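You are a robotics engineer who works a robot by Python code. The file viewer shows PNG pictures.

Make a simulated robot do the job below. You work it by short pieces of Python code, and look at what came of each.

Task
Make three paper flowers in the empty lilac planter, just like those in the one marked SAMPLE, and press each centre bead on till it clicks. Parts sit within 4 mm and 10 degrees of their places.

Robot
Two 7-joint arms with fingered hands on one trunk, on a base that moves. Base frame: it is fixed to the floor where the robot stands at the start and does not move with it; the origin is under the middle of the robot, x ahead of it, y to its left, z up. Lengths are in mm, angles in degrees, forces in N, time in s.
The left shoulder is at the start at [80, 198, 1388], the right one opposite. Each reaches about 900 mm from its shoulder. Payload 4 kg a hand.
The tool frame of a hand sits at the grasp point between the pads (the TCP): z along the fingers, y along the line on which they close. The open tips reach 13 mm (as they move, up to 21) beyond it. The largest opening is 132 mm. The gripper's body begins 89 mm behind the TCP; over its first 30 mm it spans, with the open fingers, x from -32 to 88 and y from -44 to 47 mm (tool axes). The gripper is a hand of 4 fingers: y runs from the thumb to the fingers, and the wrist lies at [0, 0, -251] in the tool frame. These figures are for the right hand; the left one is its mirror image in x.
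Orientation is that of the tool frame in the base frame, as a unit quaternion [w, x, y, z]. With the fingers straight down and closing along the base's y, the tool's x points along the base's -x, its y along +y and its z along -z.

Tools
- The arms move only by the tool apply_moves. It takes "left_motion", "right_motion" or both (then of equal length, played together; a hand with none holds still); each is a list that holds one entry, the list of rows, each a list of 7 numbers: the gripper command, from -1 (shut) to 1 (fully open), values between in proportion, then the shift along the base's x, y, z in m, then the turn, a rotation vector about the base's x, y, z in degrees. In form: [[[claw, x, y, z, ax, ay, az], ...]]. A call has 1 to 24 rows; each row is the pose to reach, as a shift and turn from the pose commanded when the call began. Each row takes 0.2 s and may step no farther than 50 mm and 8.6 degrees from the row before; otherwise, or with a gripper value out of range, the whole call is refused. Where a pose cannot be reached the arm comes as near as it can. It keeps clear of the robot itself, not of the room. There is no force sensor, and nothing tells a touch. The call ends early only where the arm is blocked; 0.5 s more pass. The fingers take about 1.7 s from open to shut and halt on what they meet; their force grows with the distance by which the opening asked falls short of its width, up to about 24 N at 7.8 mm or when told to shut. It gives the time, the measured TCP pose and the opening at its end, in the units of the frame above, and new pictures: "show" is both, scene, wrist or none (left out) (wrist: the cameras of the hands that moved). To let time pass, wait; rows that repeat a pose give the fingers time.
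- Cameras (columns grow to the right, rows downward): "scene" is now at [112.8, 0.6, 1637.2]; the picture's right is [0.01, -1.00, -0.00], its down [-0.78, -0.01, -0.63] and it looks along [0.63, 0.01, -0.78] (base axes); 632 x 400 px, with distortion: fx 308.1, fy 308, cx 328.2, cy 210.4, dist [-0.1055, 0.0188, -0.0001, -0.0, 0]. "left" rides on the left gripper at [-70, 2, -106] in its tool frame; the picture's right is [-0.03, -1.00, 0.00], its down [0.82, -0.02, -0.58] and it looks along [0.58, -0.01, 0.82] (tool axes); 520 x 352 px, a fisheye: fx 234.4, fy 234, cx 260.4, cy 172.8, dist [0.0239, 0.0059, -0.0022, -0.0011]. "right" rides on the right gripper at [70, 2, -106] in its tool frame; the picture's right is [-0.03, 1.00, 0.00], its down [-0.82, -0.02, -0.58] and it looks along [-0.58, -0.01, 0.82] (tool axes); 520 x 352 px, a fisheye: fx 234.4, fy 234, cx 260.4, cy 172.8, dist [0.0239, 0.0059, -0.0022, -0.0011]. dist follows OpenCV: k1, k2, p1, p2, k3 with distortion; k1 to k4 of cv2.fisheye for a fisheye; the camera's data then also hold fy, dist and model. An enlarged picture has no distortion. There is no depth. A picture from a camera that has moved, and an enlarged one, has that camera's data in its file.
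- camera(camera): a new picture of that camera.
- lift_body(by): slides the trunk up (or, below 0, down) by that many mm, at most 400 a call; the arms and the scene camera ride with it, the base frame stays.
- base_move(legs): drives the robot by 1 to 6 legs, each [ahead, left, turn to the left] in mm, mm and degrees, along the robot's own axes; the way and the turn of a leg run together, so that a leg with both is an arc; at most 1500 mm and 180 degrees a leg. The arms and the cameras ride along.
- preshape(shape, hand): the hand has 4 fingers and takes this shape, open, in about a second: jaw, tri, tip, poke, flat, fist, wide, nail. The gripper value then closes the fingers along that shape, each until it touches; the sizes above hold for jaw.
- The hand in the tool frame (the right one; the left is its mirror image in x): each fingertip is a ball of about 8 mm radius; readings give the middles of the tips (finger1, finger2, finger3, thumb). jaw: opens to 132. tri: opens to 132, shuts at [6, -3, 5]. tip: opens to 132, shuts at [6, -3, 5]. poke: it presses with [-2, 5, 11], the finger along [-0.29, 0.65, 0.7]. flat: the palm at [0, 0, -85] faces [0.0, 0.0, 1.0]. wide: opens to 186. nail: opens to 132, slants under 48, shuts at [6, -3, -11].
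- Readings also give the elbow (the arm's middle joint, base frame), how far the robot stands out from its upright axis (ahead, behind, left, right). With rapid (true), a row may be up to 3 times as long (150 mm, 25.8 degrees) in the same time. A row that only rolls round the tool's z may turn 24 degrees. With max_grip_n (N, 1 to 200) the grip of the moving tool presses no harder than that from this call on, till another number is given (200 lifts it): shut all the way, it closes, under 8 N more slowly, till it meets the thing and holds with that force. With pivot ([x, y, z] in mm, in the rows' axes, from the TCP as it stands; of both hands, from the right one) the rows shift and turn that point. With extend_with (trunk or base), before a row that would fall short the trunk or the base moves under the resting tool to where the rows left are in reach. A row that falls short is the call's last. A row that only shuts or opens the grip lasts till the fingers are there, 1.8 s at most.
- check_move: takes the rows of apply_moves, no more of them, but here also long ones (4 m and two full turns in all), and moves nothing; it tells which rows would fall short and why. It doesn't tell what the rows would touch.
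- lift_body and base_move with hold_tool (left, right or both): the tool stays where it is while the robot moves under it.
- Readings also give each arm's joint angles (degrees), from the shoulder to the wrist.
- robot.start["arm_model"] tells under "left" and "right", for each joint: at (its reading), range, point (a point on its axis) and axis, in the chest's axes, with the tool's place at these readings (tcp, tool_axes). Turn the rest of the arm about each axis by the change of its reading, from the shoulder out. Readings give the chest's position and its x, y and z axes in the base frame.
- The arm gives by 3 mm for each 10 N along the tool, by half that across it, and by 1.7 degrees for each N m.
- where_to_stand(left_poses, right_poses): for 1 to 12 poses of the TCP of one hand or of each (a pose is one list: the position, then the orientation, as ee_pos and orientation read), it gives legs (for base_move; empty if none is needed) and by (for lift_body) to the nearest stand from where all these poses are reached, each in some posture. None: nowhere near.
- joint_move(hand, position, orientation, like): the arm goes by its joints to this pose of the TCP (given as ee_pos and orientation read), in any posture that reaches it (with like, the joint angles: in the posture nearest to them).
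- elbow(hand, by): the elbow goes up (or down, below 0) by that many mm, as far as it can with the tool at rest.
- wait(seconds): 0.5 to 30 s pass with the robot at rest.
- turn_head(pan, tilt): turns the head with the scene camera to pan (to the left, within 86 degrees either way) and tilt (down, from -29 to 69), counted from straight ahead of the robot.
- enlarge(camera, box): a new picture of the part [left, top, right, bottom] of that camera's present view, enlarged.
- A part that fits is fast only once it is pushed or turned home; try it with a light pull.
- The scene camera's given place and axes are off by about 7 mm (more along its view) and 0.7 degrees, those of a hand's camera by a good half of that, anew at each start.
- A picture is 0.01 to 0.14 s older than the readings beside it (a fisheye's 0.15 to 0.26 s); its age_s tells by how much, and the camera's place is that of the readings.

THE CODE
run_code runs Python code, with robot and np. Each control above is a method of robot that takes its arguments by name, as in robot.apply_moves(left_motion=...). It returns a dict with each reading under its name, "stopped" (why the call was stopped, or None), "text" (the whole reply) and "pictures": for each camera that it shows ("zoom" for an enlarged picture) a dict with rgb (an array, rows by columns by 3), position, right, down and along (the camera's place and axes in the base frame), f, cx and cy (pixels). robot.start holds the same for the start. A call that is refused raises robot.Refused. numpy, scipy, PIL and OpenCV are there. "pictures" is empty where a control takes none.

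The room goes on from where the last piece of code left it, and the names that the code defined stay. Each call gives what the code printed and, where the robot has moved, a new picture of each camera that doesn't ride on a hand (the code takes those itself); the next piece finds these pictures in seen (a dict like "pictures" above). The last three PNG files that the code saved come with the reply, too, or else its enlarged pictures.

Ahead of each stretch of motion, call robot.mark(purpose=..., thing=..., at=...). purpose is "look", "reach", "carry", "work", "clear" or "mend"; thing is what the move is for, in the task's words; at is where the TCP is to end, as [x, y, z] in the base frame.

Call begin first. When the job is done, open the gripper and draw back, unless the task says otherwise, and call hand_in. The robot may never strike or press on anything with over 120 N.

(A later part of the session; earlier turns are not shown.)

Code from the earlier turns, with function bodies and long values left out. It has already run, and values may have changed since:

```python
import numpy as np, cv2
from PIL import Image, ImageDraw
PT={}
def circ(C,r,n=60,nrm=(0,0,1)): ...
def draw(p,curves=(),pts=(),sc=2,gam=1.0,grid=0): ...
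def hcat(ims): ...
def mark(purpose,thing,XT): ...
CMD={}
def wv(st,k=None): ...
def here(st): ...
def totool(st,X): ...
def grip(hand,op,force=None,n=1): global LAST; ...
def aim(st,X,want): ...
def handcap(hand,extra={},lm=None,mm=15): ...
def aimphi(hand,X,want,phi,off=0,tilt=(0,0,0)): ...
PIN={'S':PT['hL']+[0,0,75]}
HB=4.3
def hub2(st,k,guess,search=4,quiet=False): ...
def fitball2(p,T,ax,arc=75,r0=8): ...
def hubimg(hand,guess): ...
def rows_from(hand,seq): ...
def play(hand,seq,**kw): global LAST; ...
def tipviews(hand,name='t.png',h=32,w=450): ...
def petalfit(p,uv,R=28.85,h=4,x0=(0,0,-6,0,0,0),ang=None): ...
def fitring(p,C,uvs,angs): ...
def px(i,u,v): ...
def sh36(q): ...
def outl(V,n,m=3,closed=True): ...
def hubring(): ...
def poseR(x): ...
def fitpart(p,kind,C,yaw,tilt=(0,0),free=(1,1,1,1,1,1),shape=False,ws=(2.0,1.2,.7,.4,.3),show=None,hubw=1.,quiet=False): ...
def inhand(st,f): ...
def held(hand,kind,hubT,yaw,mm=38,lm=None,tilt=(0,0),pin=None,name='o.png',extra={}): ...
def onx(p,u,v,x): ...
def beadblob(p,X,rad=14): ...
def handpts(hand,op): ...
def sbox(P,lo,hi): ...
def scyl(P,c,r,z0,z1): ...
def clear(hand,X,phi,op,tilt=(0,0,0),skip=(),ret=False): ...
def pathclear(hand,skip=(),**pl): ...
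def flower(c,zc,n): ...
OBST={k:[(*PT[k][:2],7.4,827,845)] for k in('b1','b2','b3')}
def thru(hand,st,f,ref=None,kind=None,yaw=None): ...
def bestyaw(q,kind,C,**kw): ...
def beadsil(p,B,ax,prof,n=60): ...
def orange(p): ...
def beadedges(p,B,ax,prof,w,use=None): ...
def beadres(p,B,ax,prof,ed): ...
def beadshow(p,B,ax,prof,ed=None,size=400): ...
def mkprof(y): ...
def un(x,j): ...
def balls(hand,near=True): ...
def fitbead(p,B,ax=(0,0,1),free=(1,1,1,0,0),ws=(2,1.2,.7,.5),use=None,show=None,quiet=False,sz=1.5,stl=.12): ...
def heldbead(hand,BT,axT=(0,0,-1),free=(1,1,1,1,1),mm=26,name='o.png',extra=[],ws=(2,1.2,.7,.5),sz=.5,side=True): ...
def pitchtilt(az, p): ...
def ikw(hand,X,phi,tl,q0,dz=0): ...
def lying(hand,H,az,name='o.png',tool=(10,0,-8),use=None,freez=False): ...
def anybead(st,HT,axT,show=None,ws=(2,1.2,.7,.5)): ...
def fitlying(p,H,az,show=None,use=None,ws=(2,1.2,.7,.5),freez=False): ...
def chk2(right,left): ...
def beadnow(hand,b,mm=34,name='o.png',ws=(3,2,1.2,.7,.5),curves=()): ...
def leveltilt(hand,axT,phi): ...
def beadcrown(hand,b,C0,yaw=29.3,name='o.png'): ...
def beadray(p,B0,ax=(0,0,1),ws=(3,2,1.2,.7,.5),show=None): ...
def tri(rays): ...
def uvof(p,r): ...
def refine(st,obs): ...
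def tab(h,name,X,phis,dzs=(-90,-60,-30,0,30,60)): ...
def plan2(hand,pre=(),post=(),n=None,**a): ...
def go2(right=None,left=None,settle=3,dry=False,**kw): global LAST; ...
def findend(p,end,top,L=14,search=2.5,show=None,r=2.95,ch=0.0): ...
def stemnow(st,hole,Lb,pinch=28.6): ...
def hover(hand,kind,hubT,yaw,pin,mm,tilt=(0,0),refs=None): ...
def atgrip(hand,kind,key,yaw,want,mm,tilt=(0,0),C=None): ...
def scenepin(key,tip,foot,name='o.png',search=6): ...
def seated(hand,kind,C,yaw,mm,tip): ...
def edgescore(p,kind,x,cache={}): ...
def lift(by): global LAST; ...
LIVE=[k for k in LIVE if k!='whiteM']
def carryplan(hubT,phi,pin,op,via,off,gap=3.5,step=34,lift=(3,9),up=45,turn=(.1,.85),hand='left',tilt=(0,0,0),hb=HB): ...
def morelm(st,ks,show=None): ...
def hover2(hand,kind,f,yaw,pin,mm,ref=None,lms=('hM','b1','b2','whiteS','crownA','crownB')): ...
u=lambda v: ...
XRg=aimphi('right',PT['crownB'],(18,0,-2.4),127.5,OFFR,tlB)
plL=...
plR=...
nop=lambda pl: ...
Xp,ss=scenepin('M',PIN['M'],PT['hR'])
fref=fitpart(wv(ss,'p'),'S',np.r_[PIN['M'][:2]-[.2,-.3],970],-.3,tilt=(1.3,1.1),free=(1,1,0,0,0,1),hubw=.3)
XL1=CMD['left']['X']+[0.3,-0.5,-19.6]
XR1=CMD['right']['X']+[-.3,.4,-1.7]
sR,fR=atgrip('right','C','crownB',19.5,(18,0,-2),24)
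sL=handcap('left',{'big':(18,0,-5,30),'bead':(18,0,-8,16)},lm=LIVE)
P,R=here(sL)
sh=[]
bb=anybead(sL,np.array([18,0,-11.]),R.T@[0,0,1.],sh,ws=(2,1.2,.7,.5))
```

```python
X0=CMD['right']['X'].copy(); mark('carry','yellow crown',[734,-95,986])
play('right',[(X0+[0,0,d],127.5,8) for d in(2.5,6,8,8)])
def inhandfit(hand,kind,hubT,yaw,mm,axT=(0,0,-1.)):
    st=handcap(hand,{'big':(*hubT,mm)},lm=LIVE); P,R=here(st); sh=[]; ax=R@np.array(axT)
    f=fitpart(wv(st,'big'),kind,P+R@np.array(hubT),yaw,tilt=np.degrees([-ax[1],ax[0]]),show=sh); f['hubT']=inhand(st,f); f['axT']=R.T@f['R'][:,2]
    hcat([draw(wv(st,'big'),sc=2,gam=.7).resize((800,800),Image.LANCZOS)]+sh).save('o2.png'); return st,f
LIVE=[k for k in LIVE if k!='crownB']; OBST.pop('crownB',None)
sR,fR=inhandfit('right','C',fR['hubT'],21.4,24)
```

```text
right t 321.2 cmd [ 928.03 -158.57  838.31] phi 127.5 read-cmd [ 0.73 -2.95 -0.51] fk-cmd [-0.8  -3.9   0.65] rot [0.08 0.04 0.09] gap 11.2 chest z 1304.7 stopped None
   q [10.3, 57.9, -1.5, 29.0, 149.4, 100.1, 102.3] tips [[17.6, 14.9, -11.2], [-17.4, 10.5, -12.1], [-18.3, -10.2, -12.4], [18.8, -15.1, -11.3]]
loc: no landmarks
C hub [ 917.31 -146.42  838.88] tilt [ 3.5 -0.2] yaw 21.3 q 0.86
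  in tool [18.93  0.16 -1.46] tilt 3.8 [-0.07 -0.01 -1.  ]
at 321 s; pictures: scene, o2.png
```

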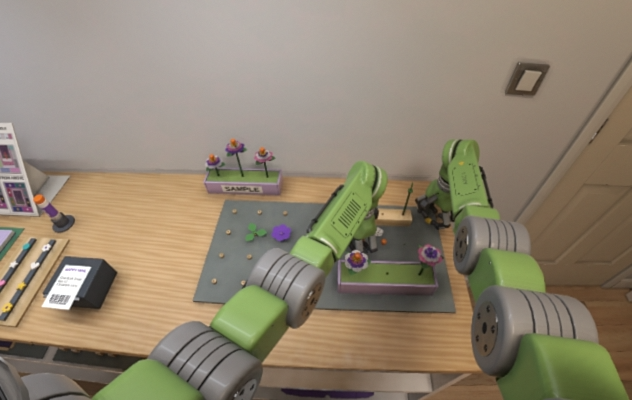

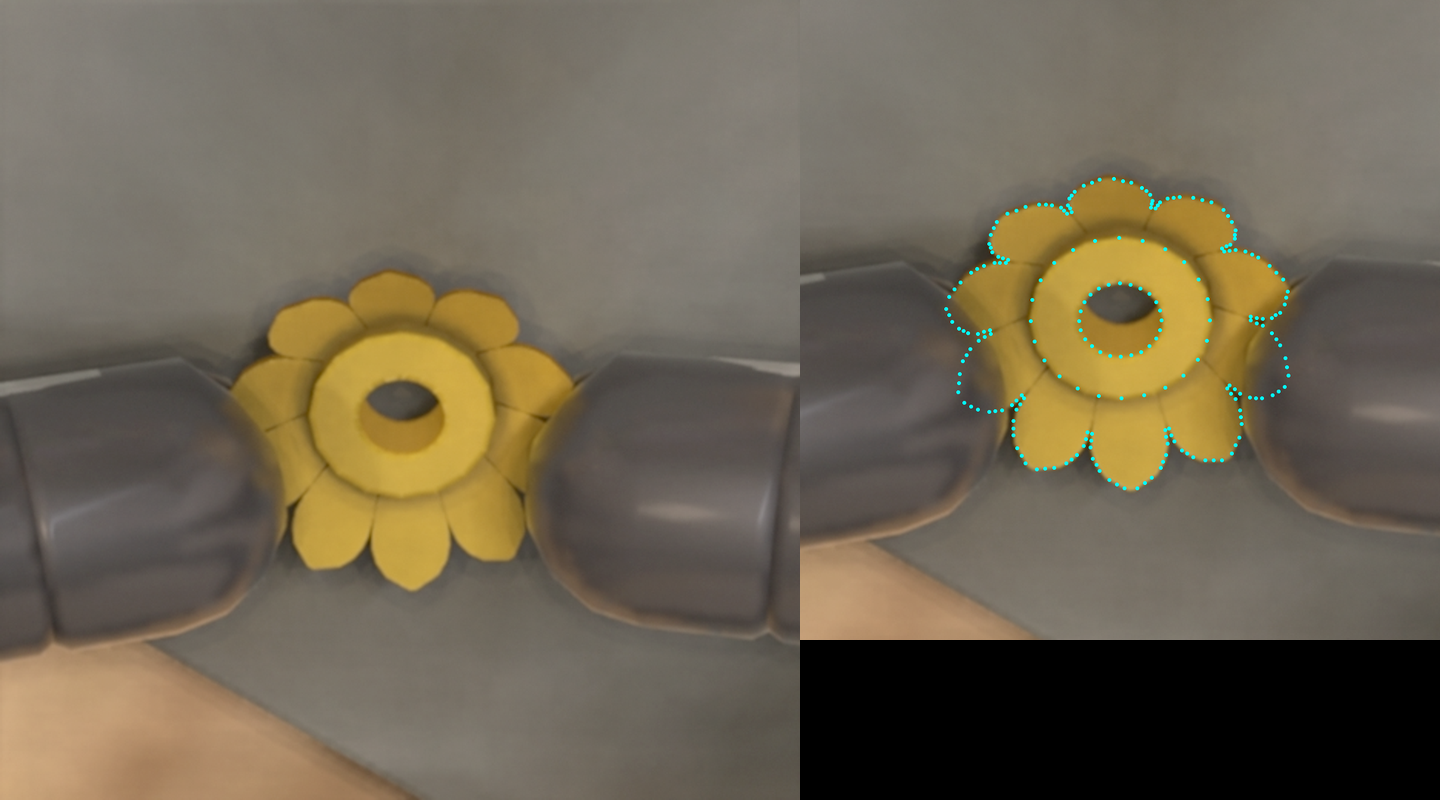

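```python
OFFHR=np.array([0.4,-1.4,-0.8]); tlC=np.array([-2.,-4.5,0])
plR,Xv=carryplan(fR['hubT'],135.7,PIN['M'],8,[(840,-165,985)],OFFHR,step=34,tilt=tlC,lift=(),up=60,hand='right')
mark('carry','yellow crown',Xv); go2(right=plR,settle=4)
sR,fR=hover2('right','C',fR,29.5,PIN['M'],34,fref)
print('cmd for settled offset',aimphi('right',PIN['M']+[0,0,HB],fR['hubT'],135.7,OFFHR,tlC).round(2))
```

```text
11 rows; [(18.1, 'flM', 'finger', [734.0, -95.0, 995.0]), (22.4, 'stemL', 'body', [928.0, -159.0, 843.0]), (23.7, 'rack', 'finger', [928.0, -159.0, 843.0]), (115.3, 'planter', 'body', [928.0, -159.0, 843.0])]
13 rows every row is in reach
right 
right t 325.4 cmd [733.88 -94.83 990.37] phi 135.7 read-cmd [ 1.25 -3.81  0.83] fk-cmd [-0.16 -3.91  0.24] rot [ 0.18 -0.01 -0.28] gap 11.1 chest z 1305.1 stopped None
   q [4.9, -19.9, 87.4, 53.4, 110.7, 156.7, 62.3] tips [[17.6, 14.9, -11.2], [-17.4, 10.5, -12.1], [-18.3, -10.2, -12.4], [19.2, -14.3, -11.0]]
loc right ['hM', 'crownA', 'whiteS'] dropped [] d [-2.82  0.38 -1.02  0.03 -0.02  0.04] maxres 0.05 true-cmd [-1.57 -3.43 -0.19]
['hM', 'b2', 'whiteS', 'crownA']
d [-2.84  0.33 -1.22  0.05 -0.04  0.04] res [0.2 0.5 0.4 0.2]
true-cmd [-1.59 -3.47 -0.39]
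C hub [719.16 -85.16 989.11] tilt [ 3.1 -1.9] yaw 27.5 q 0.81
  in tool [18.59  0.17 -0.59] tilt 5.6 [-0.09 -0.03 -1.  ]
  pin - hub bottom (landmarks) [ 1.49  2.06 -3.12]
S hub [721.75 -83.18 970.  ] tilt [1.3 1.1] yaw 71.9 q 0.77
  pin - hub bottom (part below) [ 1.69  2.02 -3.12]
cmd for settled offset [733.57 -94.57 987.7 ]
at 325 s; pictures: scene, o2.png
```

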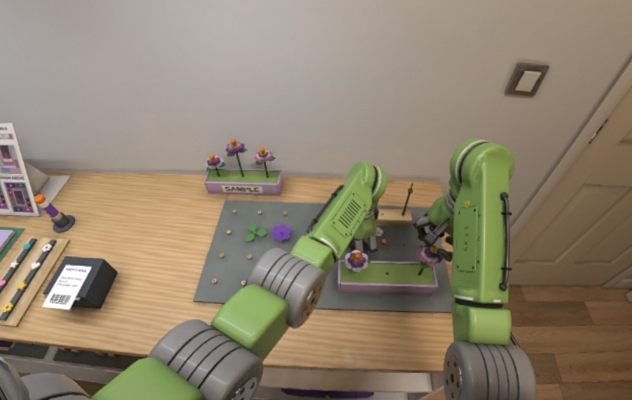

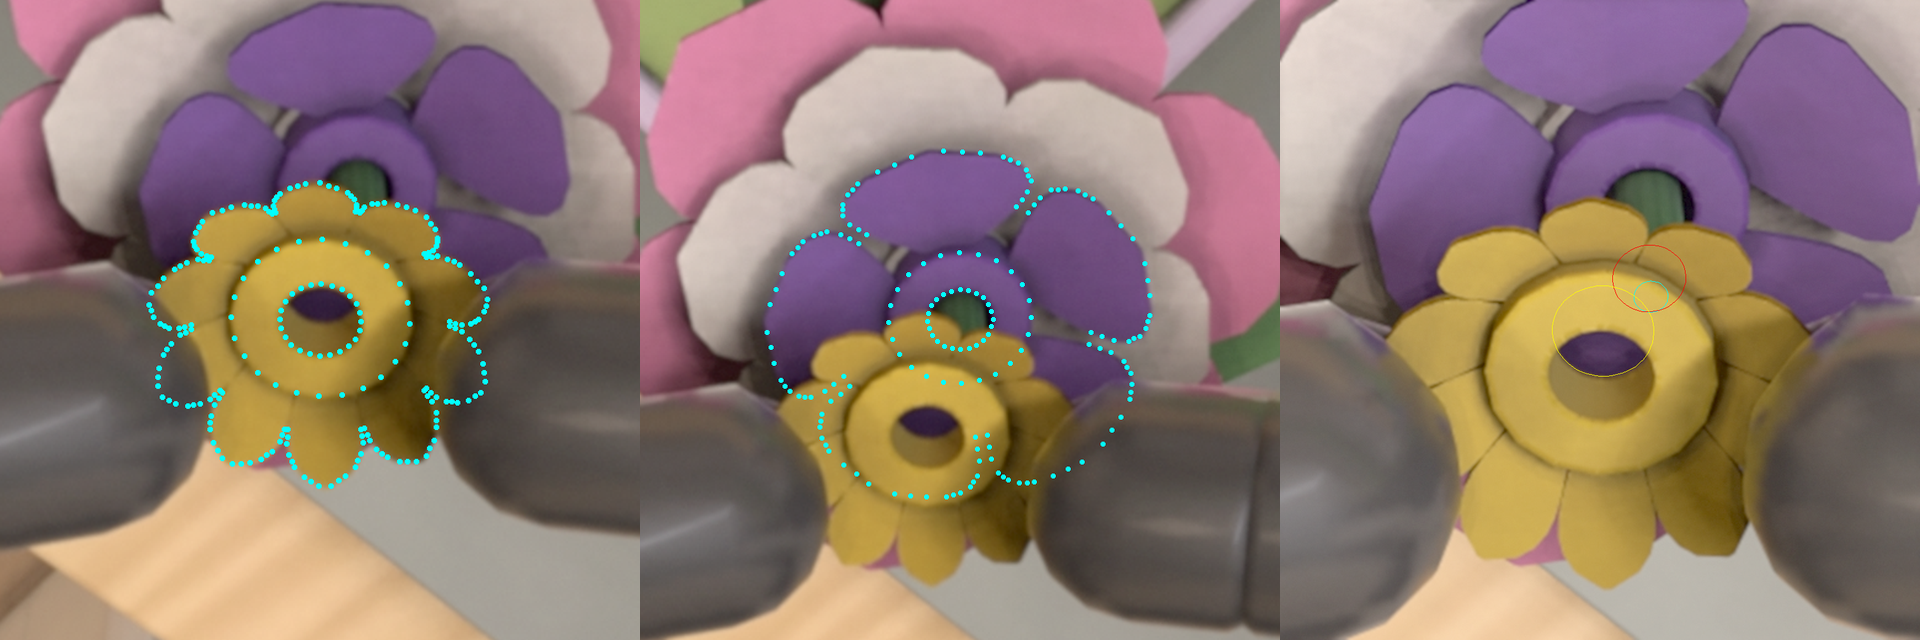

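```python
X1=aimphi('right',PIN['M']+[0,0,HB+1.3],fR['hubT'],137.5,np.array([-.5,-2.4,-.6]),tlC); print(X1)
play('right',[(X1,137.5,8)]*4)
sR,fR=hover2('right','C',fR,29.5,PIN['M'],34,fref)
```

```text
[734.87 -93.15 988.82]
right t 326.3 cmd [734.87 -93.15 988.82] phi 137.5 read-cmd [-0.08 -3.61 -1.52] fk-cmd [-1.43 -3.28 -0.36] rot [-0.1   0.04  0.02] gap 11.1 chest z 1305.1 stopped None
   q [4.4, -20.1, 87.3, 53.4, 110.9, 156.1, 61.2] tips [[17.6, 14.9, -11.2], [-17.4, 10.5, -12.1], [-18.3, -10.2, -12.4], [19.2, -14.3, -11.0]]
loc right ['hM', 'crownA', 'whiteS'] dropped [] d [-0.75  0.41  0.7  -0.02 -0.11  0.03] maxres 0.04 true-cmd [-0.83 -3.2  -0.82]
['hM', 'b2', 'whiteS', 'crownA']
d [-0.77  0.41  0.73 -0.02 -0.11  0.03] res [0.1 0.5 0.4 0.1]
true-cmd [-0.85 -3.19 -0.79]
C hub [720.38 -83.6  987.29] tilt [ 2.7 -1.9] yaw 29.4 q 0.8
  in tool [18.66  0.2  -0.82] tilt 5.5 [-0.09 -0.03 -1.  ]
  pin - hub bottom (landmarks) [ 0.28  0.52 -1.3 ]
S hub [721.58 -83.13 970.  ] tilt [1.3 1.1] yaw 71.9 q 0.76
  pin - hub bottom (part below) [ 0.3   0.52 -1.3 ]
at 326 s; pictures: scene, o2.png
```

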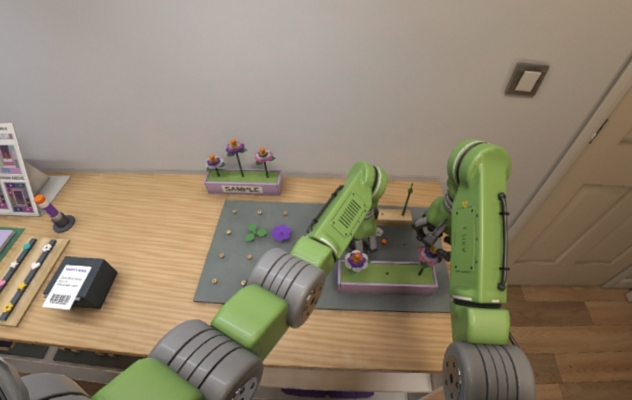

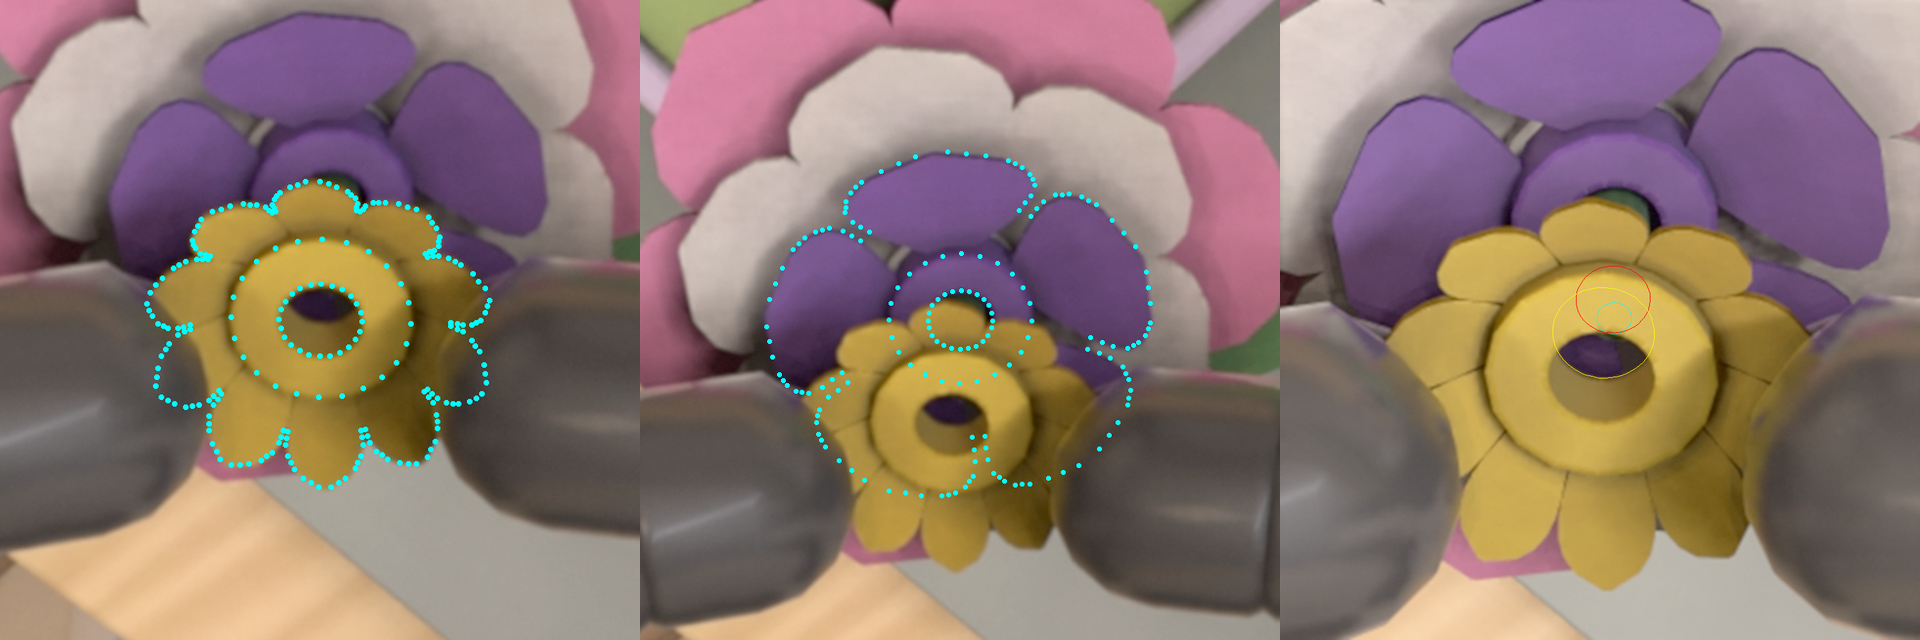

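```python
X0=CMD['right']['X'].copy()
play('right',[(X0+d,137.5,8) for d in([0,0,-2],[0,0,-4.3],[0,0,-4.3],[0,0,-4.3])])
sR,fR=hover2('right','C',fR,29.5,PIN['M'],34,fref)
```

```text
right t 327.2 cmd [734.87 -93.15 984.52] phi 137.5 read-cmd [-0.59 -2.92  0.48] fk-cmd [-0.72 -2.33  0.36] rot [ 0.02  0.02 -0.08] gap 11.1 chest z 1305.1 stopped None
   q [4.3, -19.9, 86.1, 54.3, 111.5, 155.5, 61.8] tips [[17.6, 14.9, -11.2], [-17.4, 10.5, -12.1], [-18.3, -10.2, -12.4], [19.2, -14.3, -11.0]]
loc right ['hM', 'crownA', 'whiteS'] dropped [] d [ 0.05 -0.17 -1.17 -0.11 -0.05  0.06] maxres 0.05 true-cmd [-0.54 -3.1  -0.69]
['hM', 'b2', 'whiteS', 'crownA']
d [ 0.01 -0.18 -1.27 -0.1  -0.07  0.06] res [0.  0.5 0.4 0.2]
true-cmd [-0.58 -3.1  -0.79]
C hub [720.64 -83.53 982.98] tilt [ 2.6 -2.1] yaw 29.4 q 0.83
  in tool [18.66  0.16 -0.81] tilt 5.2 [-0.09 -0.03 -1.  ]
  pin - hub bottom (landmarks) [-0.    0.46  3.01]
S hub [721.22 -83.17 970.  ] tilt [1.3 1.1] yaw 71.9 q 0.85
  pin - hub bottom (part below) [-0.34  0.43  3.01]
at 327 s; pictures: scene, o2.png
```

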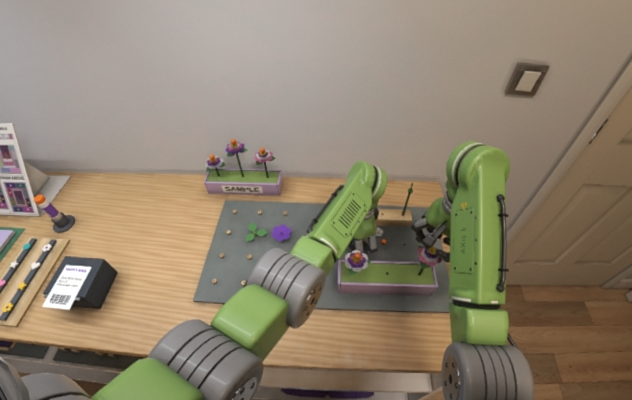

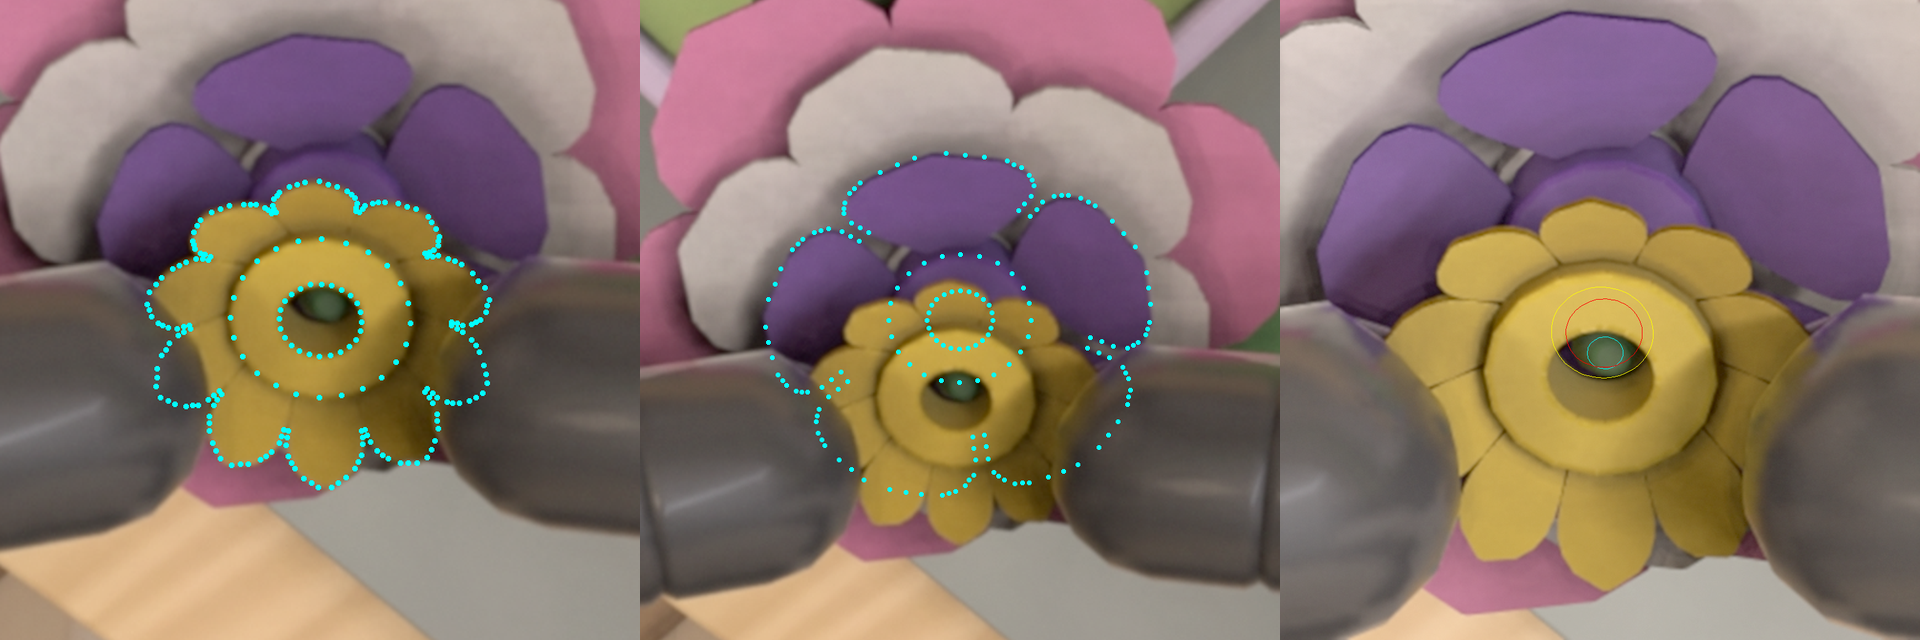

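```python
X0=CMD['right']['X'].copy()
seq=[(X0+d,137.5,8) for d in([0,.2,-3.5],[0,.4,-7.2])]
mark('carry','yellow crown',seq[-1][0]); play('right',seq+[(seq[-1][0],137.5,25)],max_grip_n=4)
st,f=seated('right','C',[720.6,-83,974.6],29.5,26,PIN['M']); assert abs(f['C'][2]-974.6)<1.5
OBST['flM']=flower((720.6,-82.7),952,5); OBST.pop('b1',None)
X0=CMD['right']['X'].copy(); XP=np.array([690,-410,960.]); XL0=CMD['left']['X'].copy()
plR=dict(pre=[(X0+[0,0,6],25),(X0+[0,0,16],25)],wps=[X0+[0,-10,32],X0+[-10,-100,30],XP],phi=135,tilt=(0,0,0),step=48,rad=20,turn=(.3,1))
plL=dict(pre=[(XL0+[0,0,2.5],0),(XL0+[0,0,7],0)],wps=[XL0+[2,0,60],XL0+[-8,-10,165]],step=30)
pathclear('right',**nop(plR)); pathclear('left',**nop(plL)); go2(right=plR,left=plL,dry=True)
```

```text
right t 328.8 cmd [734.87 -92.75 977.32] phi 137.5 read-cmd [ 1.63 -4.13 -0.32] fk-cmd [-0.28 -3.04 -0.59] rot [-0.01 -0.09  0.08] gap 23.3 chest z 1305.1 stopped None
   q [4.3, -19.5, 83.9, 55.6, 112.4, 154.4, 62.8] tips [[18.2, 20.0, -10.7], [-17.4, 19.8, -10.5], [-18.8, -20.5, -11.0], [18.7, -20.6, -10.6]]
loc right ['hM', 'crownA', 'whiteS'] dropped [] d [-1.25  0.81 -0.66 -0.08 -0.02 -0.01] maxres 0.03 true-cmd [ 0.38 -3.32 -0.98]
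C hub [720.99 -82.85 975.14] tilt [1.5 1.6] yaw 29.9 q 0.96
  in tool [19.49  0.12 -0.42] tilt 7.2 [-0.12  0.03 -0.99]
9 rows; [(10.2, 'flM', 'finger', [735.0, -95.0, 983.0]), (103.3, 'planter', 'finger', [735.0, -95.0, 983.0]), (116.0, 'flS', 'finger', [735.0, -95.0, 983.0]), (136.2, 'stemL', 'finger', [735.0, -95.0, 983.0])]
8 rows; [(15.3, 'flS', 'finger', [834.0, 69.0, 867.0]), (16.4, 'planter', 'finger', [833.0, 69.0, 831.0]), (18.7, 'rack', 'finger', [833.0, 69.0, 831.0]), (28.3, 'crownA', 'finger', [833.0, 69.0, 831.0])]
11 rows every row is in reach
left
at 329 s; pictures: scene, o2.png
```

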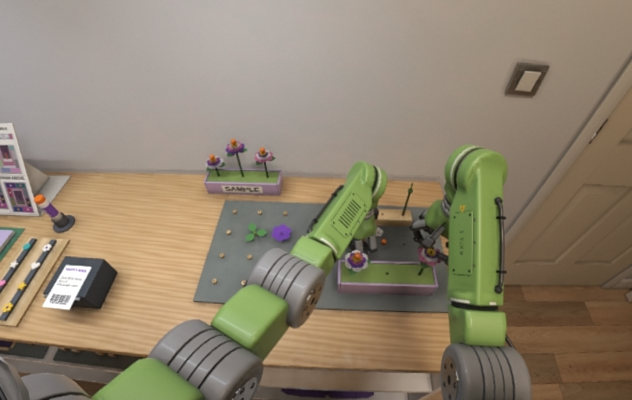

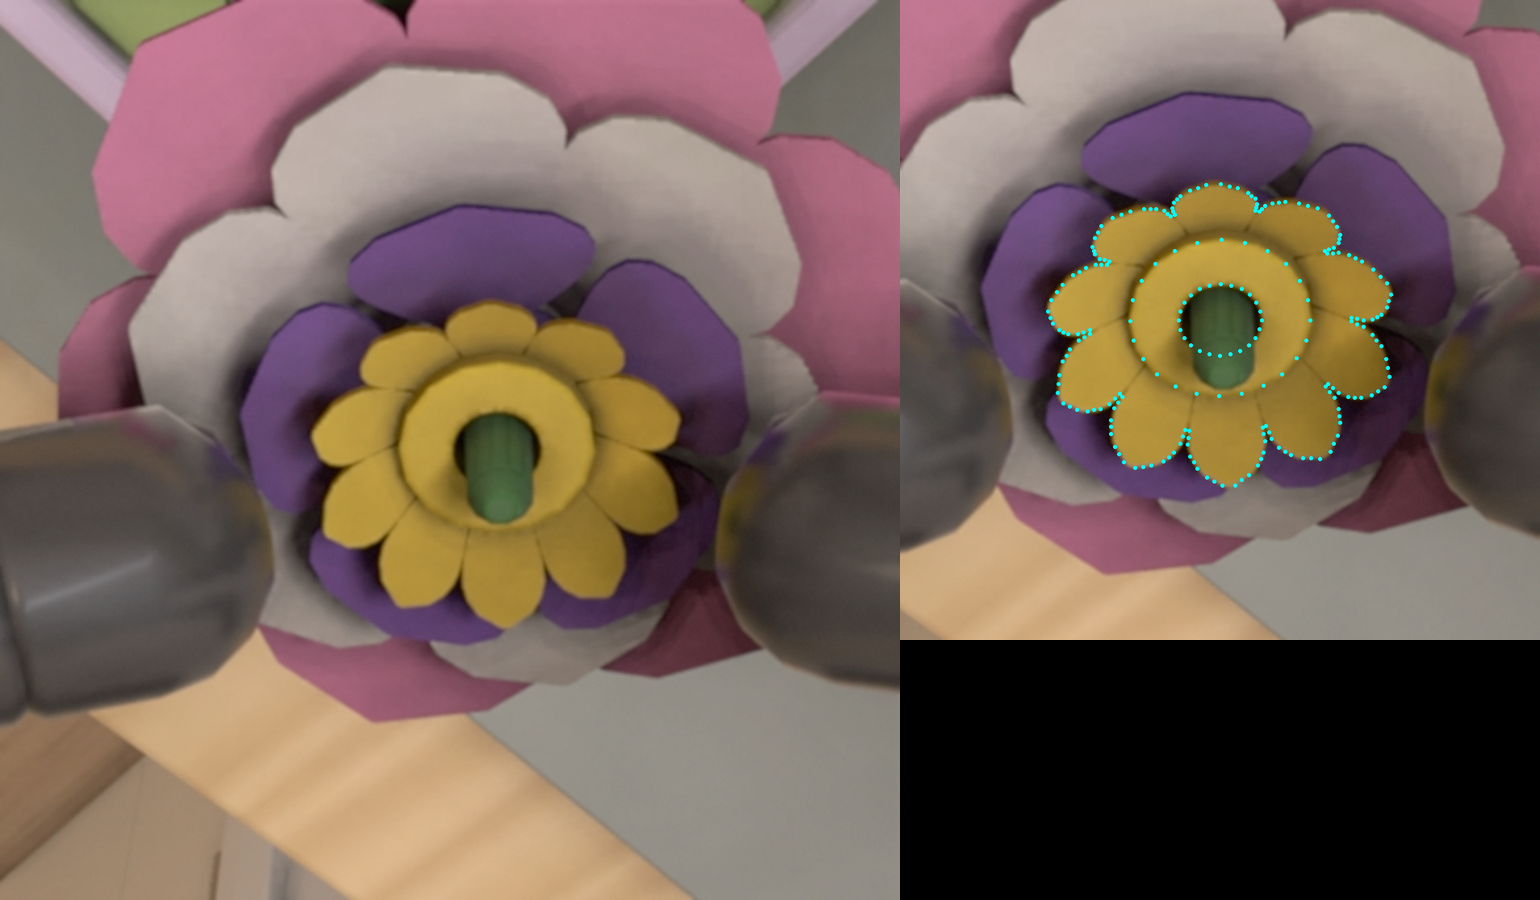

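```python
sL,bb=beadnow('left',bb); assert np.linalg.norm(bb['H']-[18,0,-12])<2.5
mark('carry','centre bead of the medium flower (right hand draws back)',[713,-67,984]); go2(right=plR,left=plL,settle=2)
sL,bb=beadnow('left',bb,name='o2.png')
Xp,ss=scenepin('M',PIN['M'],PT['hR'],search=4)
fref=fitpart(wv(ss,'p'),'C',np.r_[Xp[:2],974.7],29.9,tilt=(1.3,1.1),free=(1,1,0,0,0,1),hubw=.3,ws=(1.2,.7,.5)); fref['kind']='C'
```

```text
loc left ['hM', 'crownA', 'whiteS'] dropped [] d [ 0.66 -0.15  0.89 -0.02 -0.08 -0.08] maxres 0.03 true-cmd [-0.86  1.38  1.39]
  tool: head [ 17.62   0.3  -12.08] bottom [17.78  0.33 -0.08] axis [-0.01 -0.   -1.  ] n 39 rms 0.03
  world bottom [839.29  53.96 828.65] tilt [-0.3  0.7]
right t 331.8 cmd [ 690. -410.  960.] phi 135 read-cmd [ 0.83 -3.53 -2.3 ] fk-cmd [-0.05 -3.52 -1.12] rot [ 0.22 -0.06  0.12] gap 23.6 chest z 1304.5 stopped None
   q [44.6, 12.5, 64.5, 33.7, 123.6, 143.3, 34.9] tips [[18.2, 20.0, -10.7], [-17.4, 19.8, -10.5], [-18.8, -20.5, -11.0], [18.7, -20.6, -10.6]]
left t 331.8 cmd [824.98  58.86 992.2 ] phi 115 read-cmd [0.42 0.9  1.7 ] fk-cmd [-0.46  2.46  1.25] rot [ 0.2   0.16 -0.1 ] gap 4.0 chest z 1304.5 stopped None
   q [-28.9, 38.4, 42.1, 28.5, 126.0, 140.1, -1.3] tips [[-18.4, 5.4, -12.6], [18.2, 13.8, -11.0], [17.8, -12.5, -11.8], [-17.6, -8.0, -11.6]]
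loc left ['hM', 'crownA'] dropped [] d [-1.23  0.54 -0.42  0.    0.   -0.07] maxres 0.02 true-cmd [-0.81  1.44  1.28]
  tool: head [ 17.16   0.29 -12.57] bottom [17.38  0.24 -0.57] axis [-0.02  0.   -1.  ] n 39 rms 0.03
  world bottom [831.26  44.44 993.99] tilt [-0.5  0.7]
loc scene ['hM', 'crownA', 'whiteS', 'leafA'] dropped [] d [ 0.22  0.31  0.02 -0.   -0.01  0.01] maxres 0.03
pin [720.89 -83.01 981.7 ] q 0.72 dr 0.04
C hub [720.97 -83.   974.7 ] tilt [1.3 1.1] yaw 29.9 q 0.91
at 332 s; pictures: scene, o2.png, o.png
```

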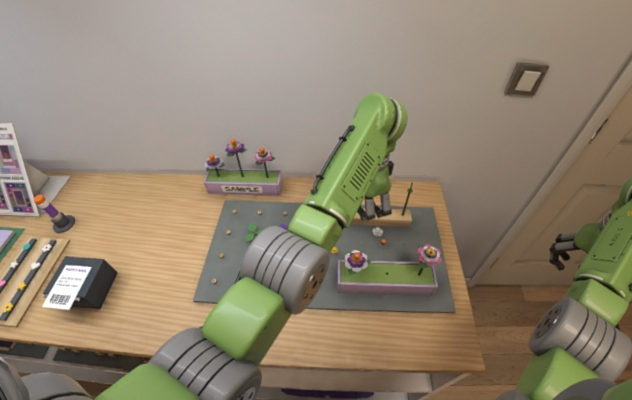

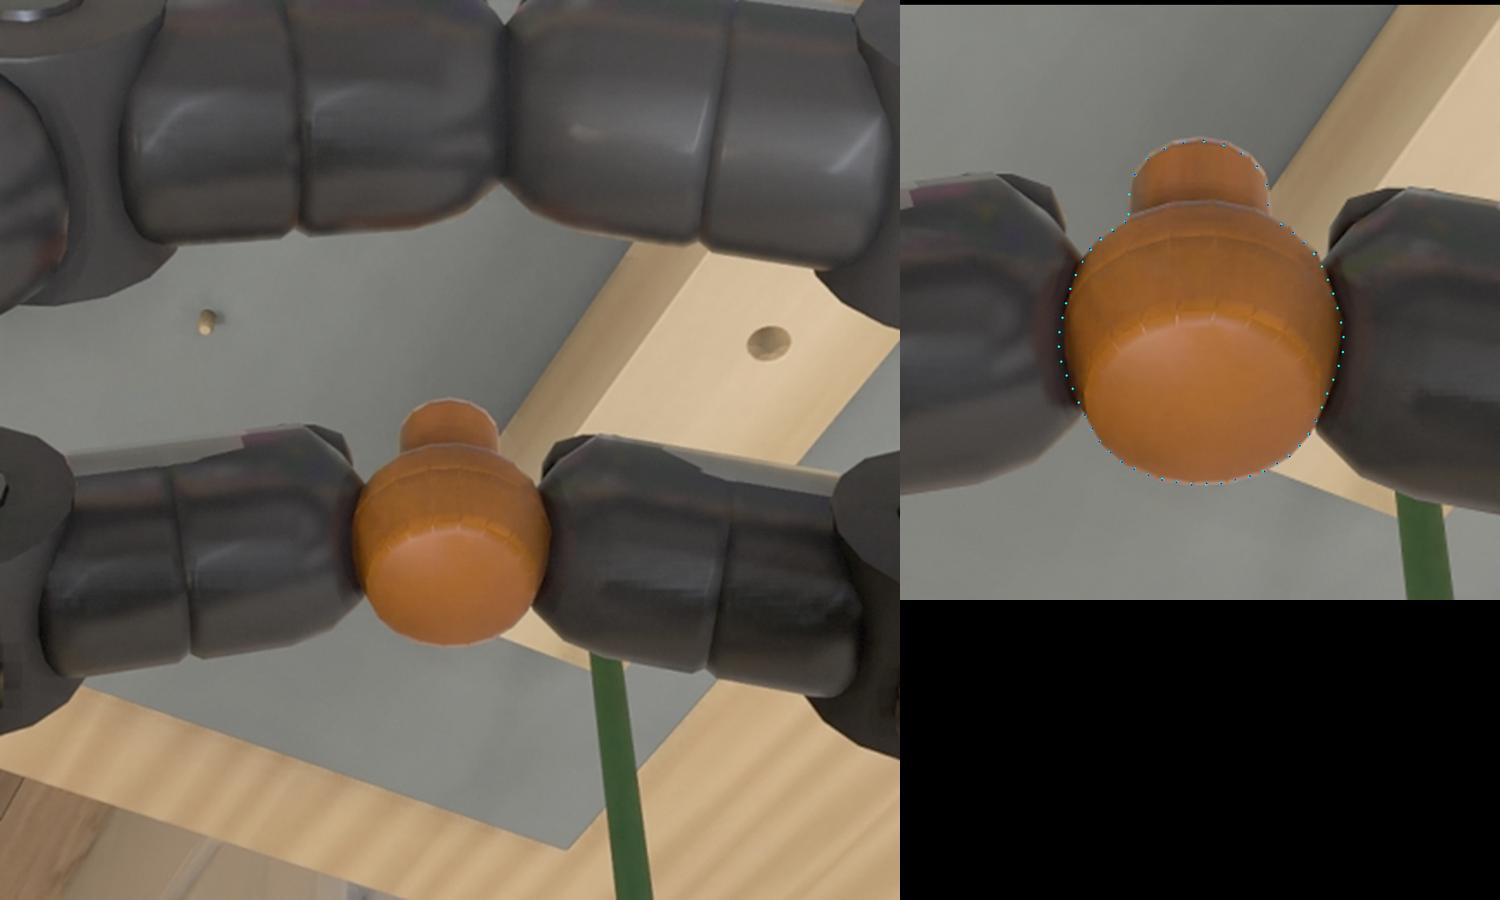

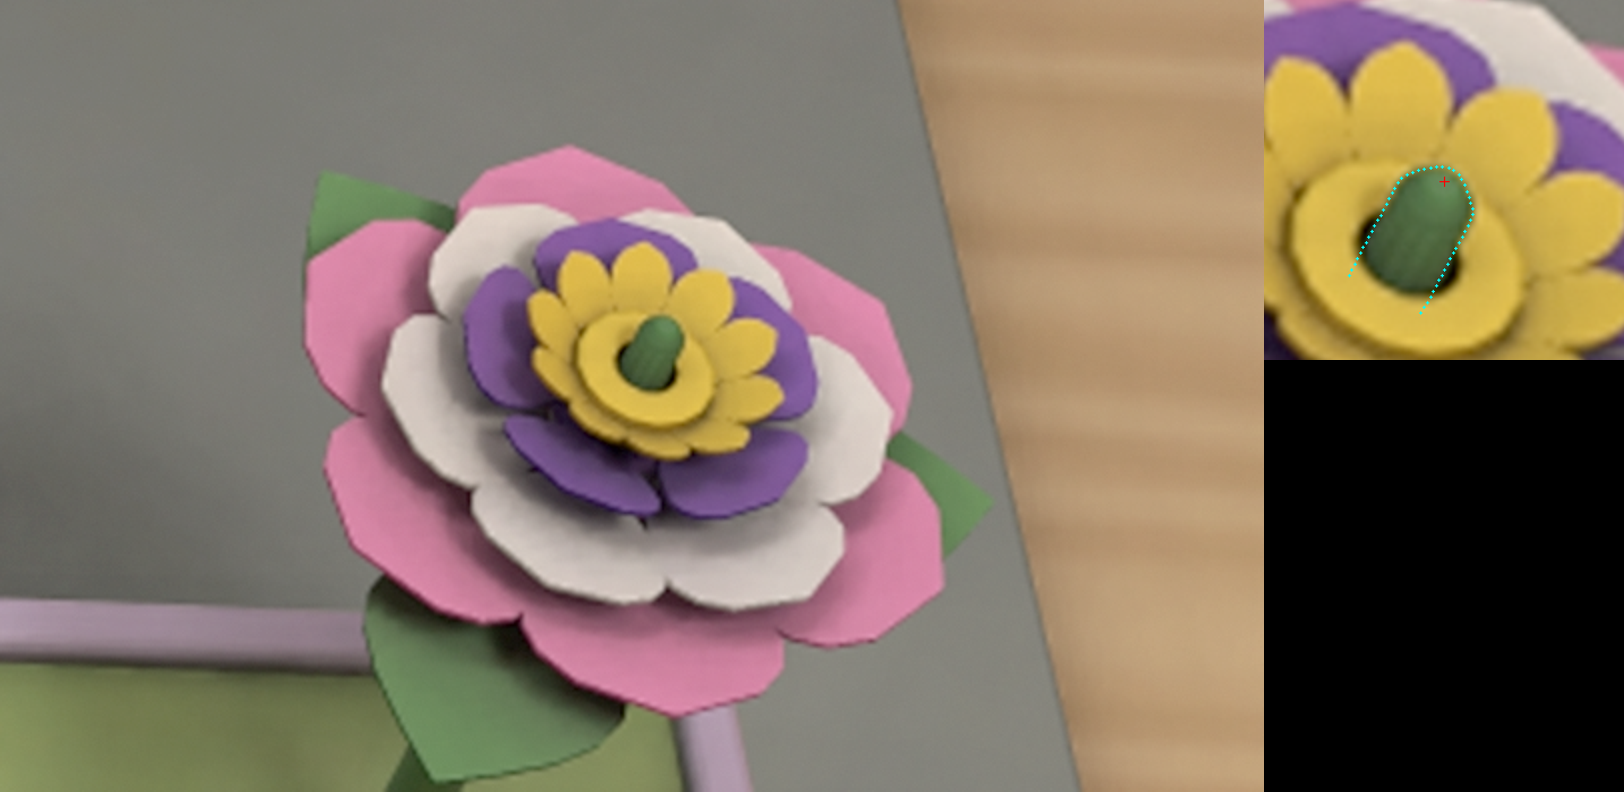

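```python
PIN['M']=Xp.copy(); OFFB=np.array([-1.5,1.0,1.0])
Xv=aimphi('left',PIN['M']+[0,0,3.5],bb['B'],115,OFFB); X0=CMD['left']['X'].copy()
plL=dict(wps=[Xv+[12,15,20],Xv+[0,0,6]],post=[(Xv+[0,0,1.5],0),(Xv,0)],step=30,rad=20)
pathclear('left',**nop(plL)); mark('carry','centre bead of the medium flower',Xv); go2(left=plL,settle=4)
def beadhover(hand,b,pin,ref):
    st=handcap(hand,{'big':(*(b['B']+[0,0,6]),30),'bead':(*(b['H']-2*b['ax']),16),'j':(*(b['B']+[0,0,3]),10)},lm=LIVE); sh=[]
    try: morelm(st,[k for k in('hM','b2','whiteS','crownA') if k in LIVE or k in OBST])
    except Exception as e: print(e)
    P,R=here(st); b=anybead(st,b['H'],b['ax'],sh,ws=(1.5,1,.7,.5)); b['Hw']=P+R@b['H']; b['Bw']=P+R@b['B']
    fb=fitpart(wv(st,'big'),ref['kind'],ref['C'],ref['yaw'],tilt=ref['x'][3:5],free=(1,1,0,0,0,0),hubw=.3,show=sh,ws=(1.5,1,.7,.4,.3)); pn=pin+fb['C']-ref['C']
    print('  bead bottom',b['Bw'].round(2),'pin - bottom: landmarks',(pin-b['Bw']).round(2),'crown',(pn-b['Bw']).round(2))
    hcat(sh+[draw(wv(st,'j'),[circ(pn,.9),circ(pn-[0,0,2],1.95),circ(b['Bw'],3.92)],sc=2,gam=.6).resize((640,640),Image.LANCZOS)]).save('o2.png'); return st,b
sL,bb=beadhover('left',bb,PIN['M'],fref)
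```

```text
8 rows; [(12.9, 'flM', 'finger', [715.0, -68.0, 990.0]), (69.3, 'flS', 'finger', [804.0, 35.0, 995.0]), (111.1, 'planter', 'finger', [715.0, -68.0, 990.0]), (120.2, 'stemL', 'finger', [786.0, 14.0, 997.0])]
left t 334.7 cmd [715.27 -68.16 983.63] phi 115 read-cmd [-1.9   1.91  1.87] fk-cmd [-2.36  1.53  2.96] rot [ 0.2   0.16 -0.1 ] gap 4.0 chest z 1305.8 stopped None
   q [-45.8, 33.5, 43.2, 34.5, 122.5, 144.7, 12.1] tips [[-18.4, 5.4, -12.6], [18.2, 13.8, -11.0], [17.8, -12.5, -11.8], [-17.6, -8.0, -11.6]]
loc left ['hM', 'whiteS'] dropped [] d [ 0.09 -0.41 -0.23 -0.04  0.02 -0.11] maxres 0.02 true-cmd [-1.81  1.5   1.64]
['hM', 'b2', 'whiteS']
d [ 0.07 -0.4  -0.31 -0.04  0.01 -0.12] res [0.1 0.4 0.1]
true-cmd [-1.83  1.51  1.56]
  tool: head [ 17.04   0.26 -12.67] bottom [17.31  0.23 -0.67] axis [-0.02  0.   -1.  ] n 36 rms 0.03
C hub [720.91 -82.81 974.7 ] tilt [1.3 1.1] yaw 29.9 q 0.83
  bead bottom [720.49 -82.45 985.82] pin - bottom: landmarks [ 0.4  -0.55 -4.12] crown [ 0.34 -0.37 -4.12]
at 335 s; pictures: scene, o2.png
```

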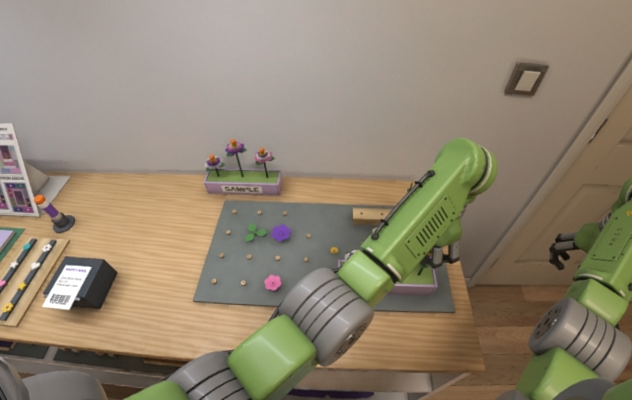

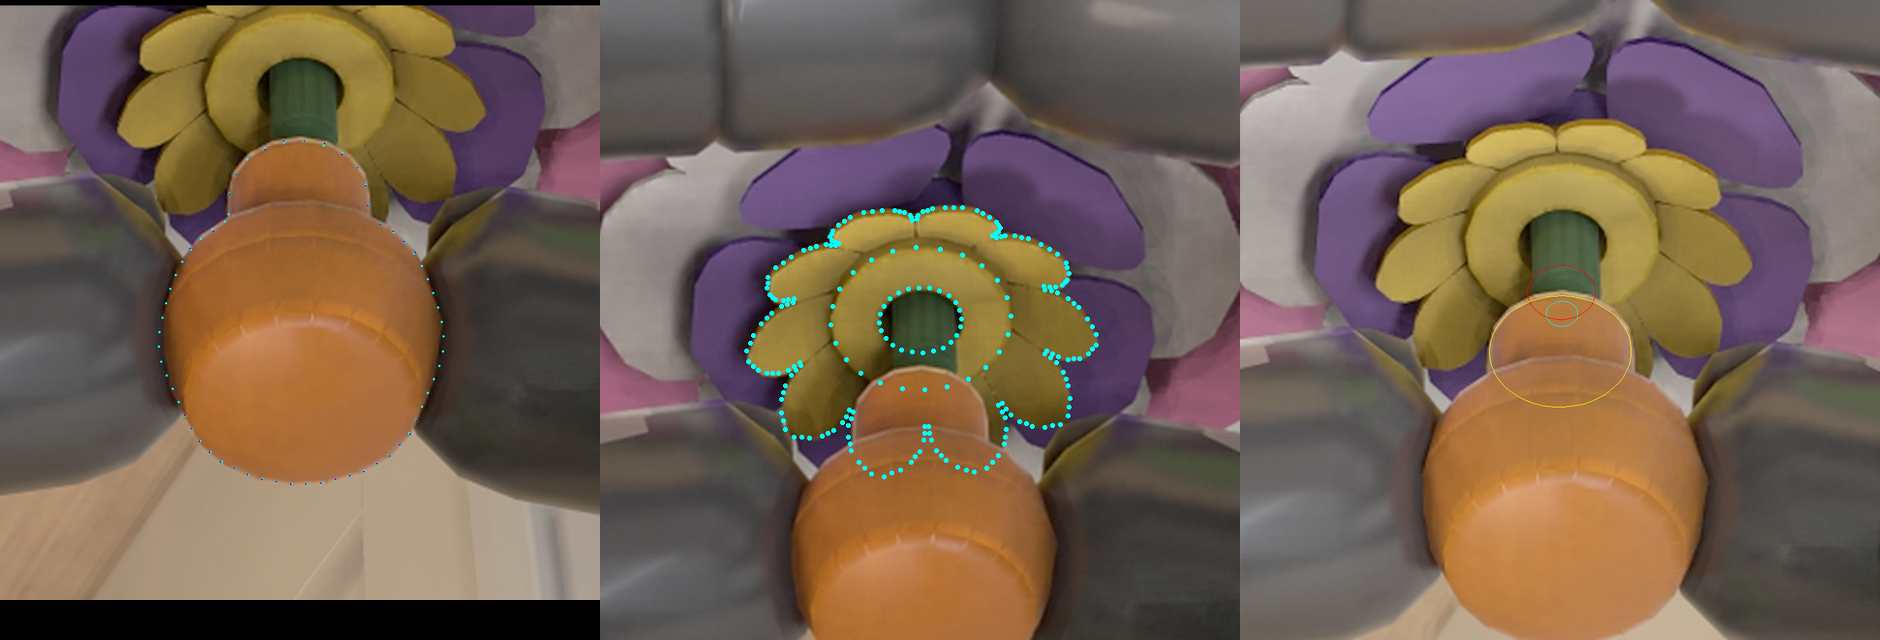

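```python
X0=CMD['left']['X'].copy()
play('left',[(X0+d,115,0) for d in([.3,-.3,-2],[.3,-.3,-4.3],[.3,-.3,-6.5],[.3,-.3,-6.5],[.3,-.3,-6.5])])
sL,bb=beadhover('left',bb,PIN['M'],fref)
```

```text
left t 335.8 cmd [715.57 -68.46 977.13] phi 115 read-cmd [-1.29  1.96  1.77] fk-cmd [-2.48  0.05  4.41] rot [ 0.2   0.16 -0.1 ] gap 4.0 chest z 1305.8 stopped None
   q [-45.9, 33.7, 41.9, 35.2, 123.4, 143.6, 13.0] tips [[-18.4, 5.4, -12.6], [18.2, 13.8, -11.0], [17.8, -12.5, -11.8], [-17.6, -8.0, -11.6]]
loc left ['hM', 'whiteS'] dropped [] d [-0.71 -0.95 -0.09 -0.04  0.01 -0.1 ] maxres 0.02 true-cmd [-2.    1.    1.68]
['hM', 'b2', 'whiteS']
d [-0.72 -0.95 -0.14 -0.04  0.01 -0.11] res [0.1 0.4 0.1]
true-cmd [-2.01  1.01  1.62]
  tool: head [ 17.24   0.25 -12.48] bottom [17.43  0.2  -0.48] axis [-0.02  0.01 -1.  ] n 39 rms 0.02
C hub [720.62 -82.58 974.7 ] tilt [1.3 1.1] yaw 29.9 q 0.7
  bead bottom [720.69 -83.35 979.2 ] pin - bottom: landmarks [0.2  0.35 2.5 ] crown [-0.15  0.76  2.5 ]
at 336 s; pictures: scene, o2.png
```

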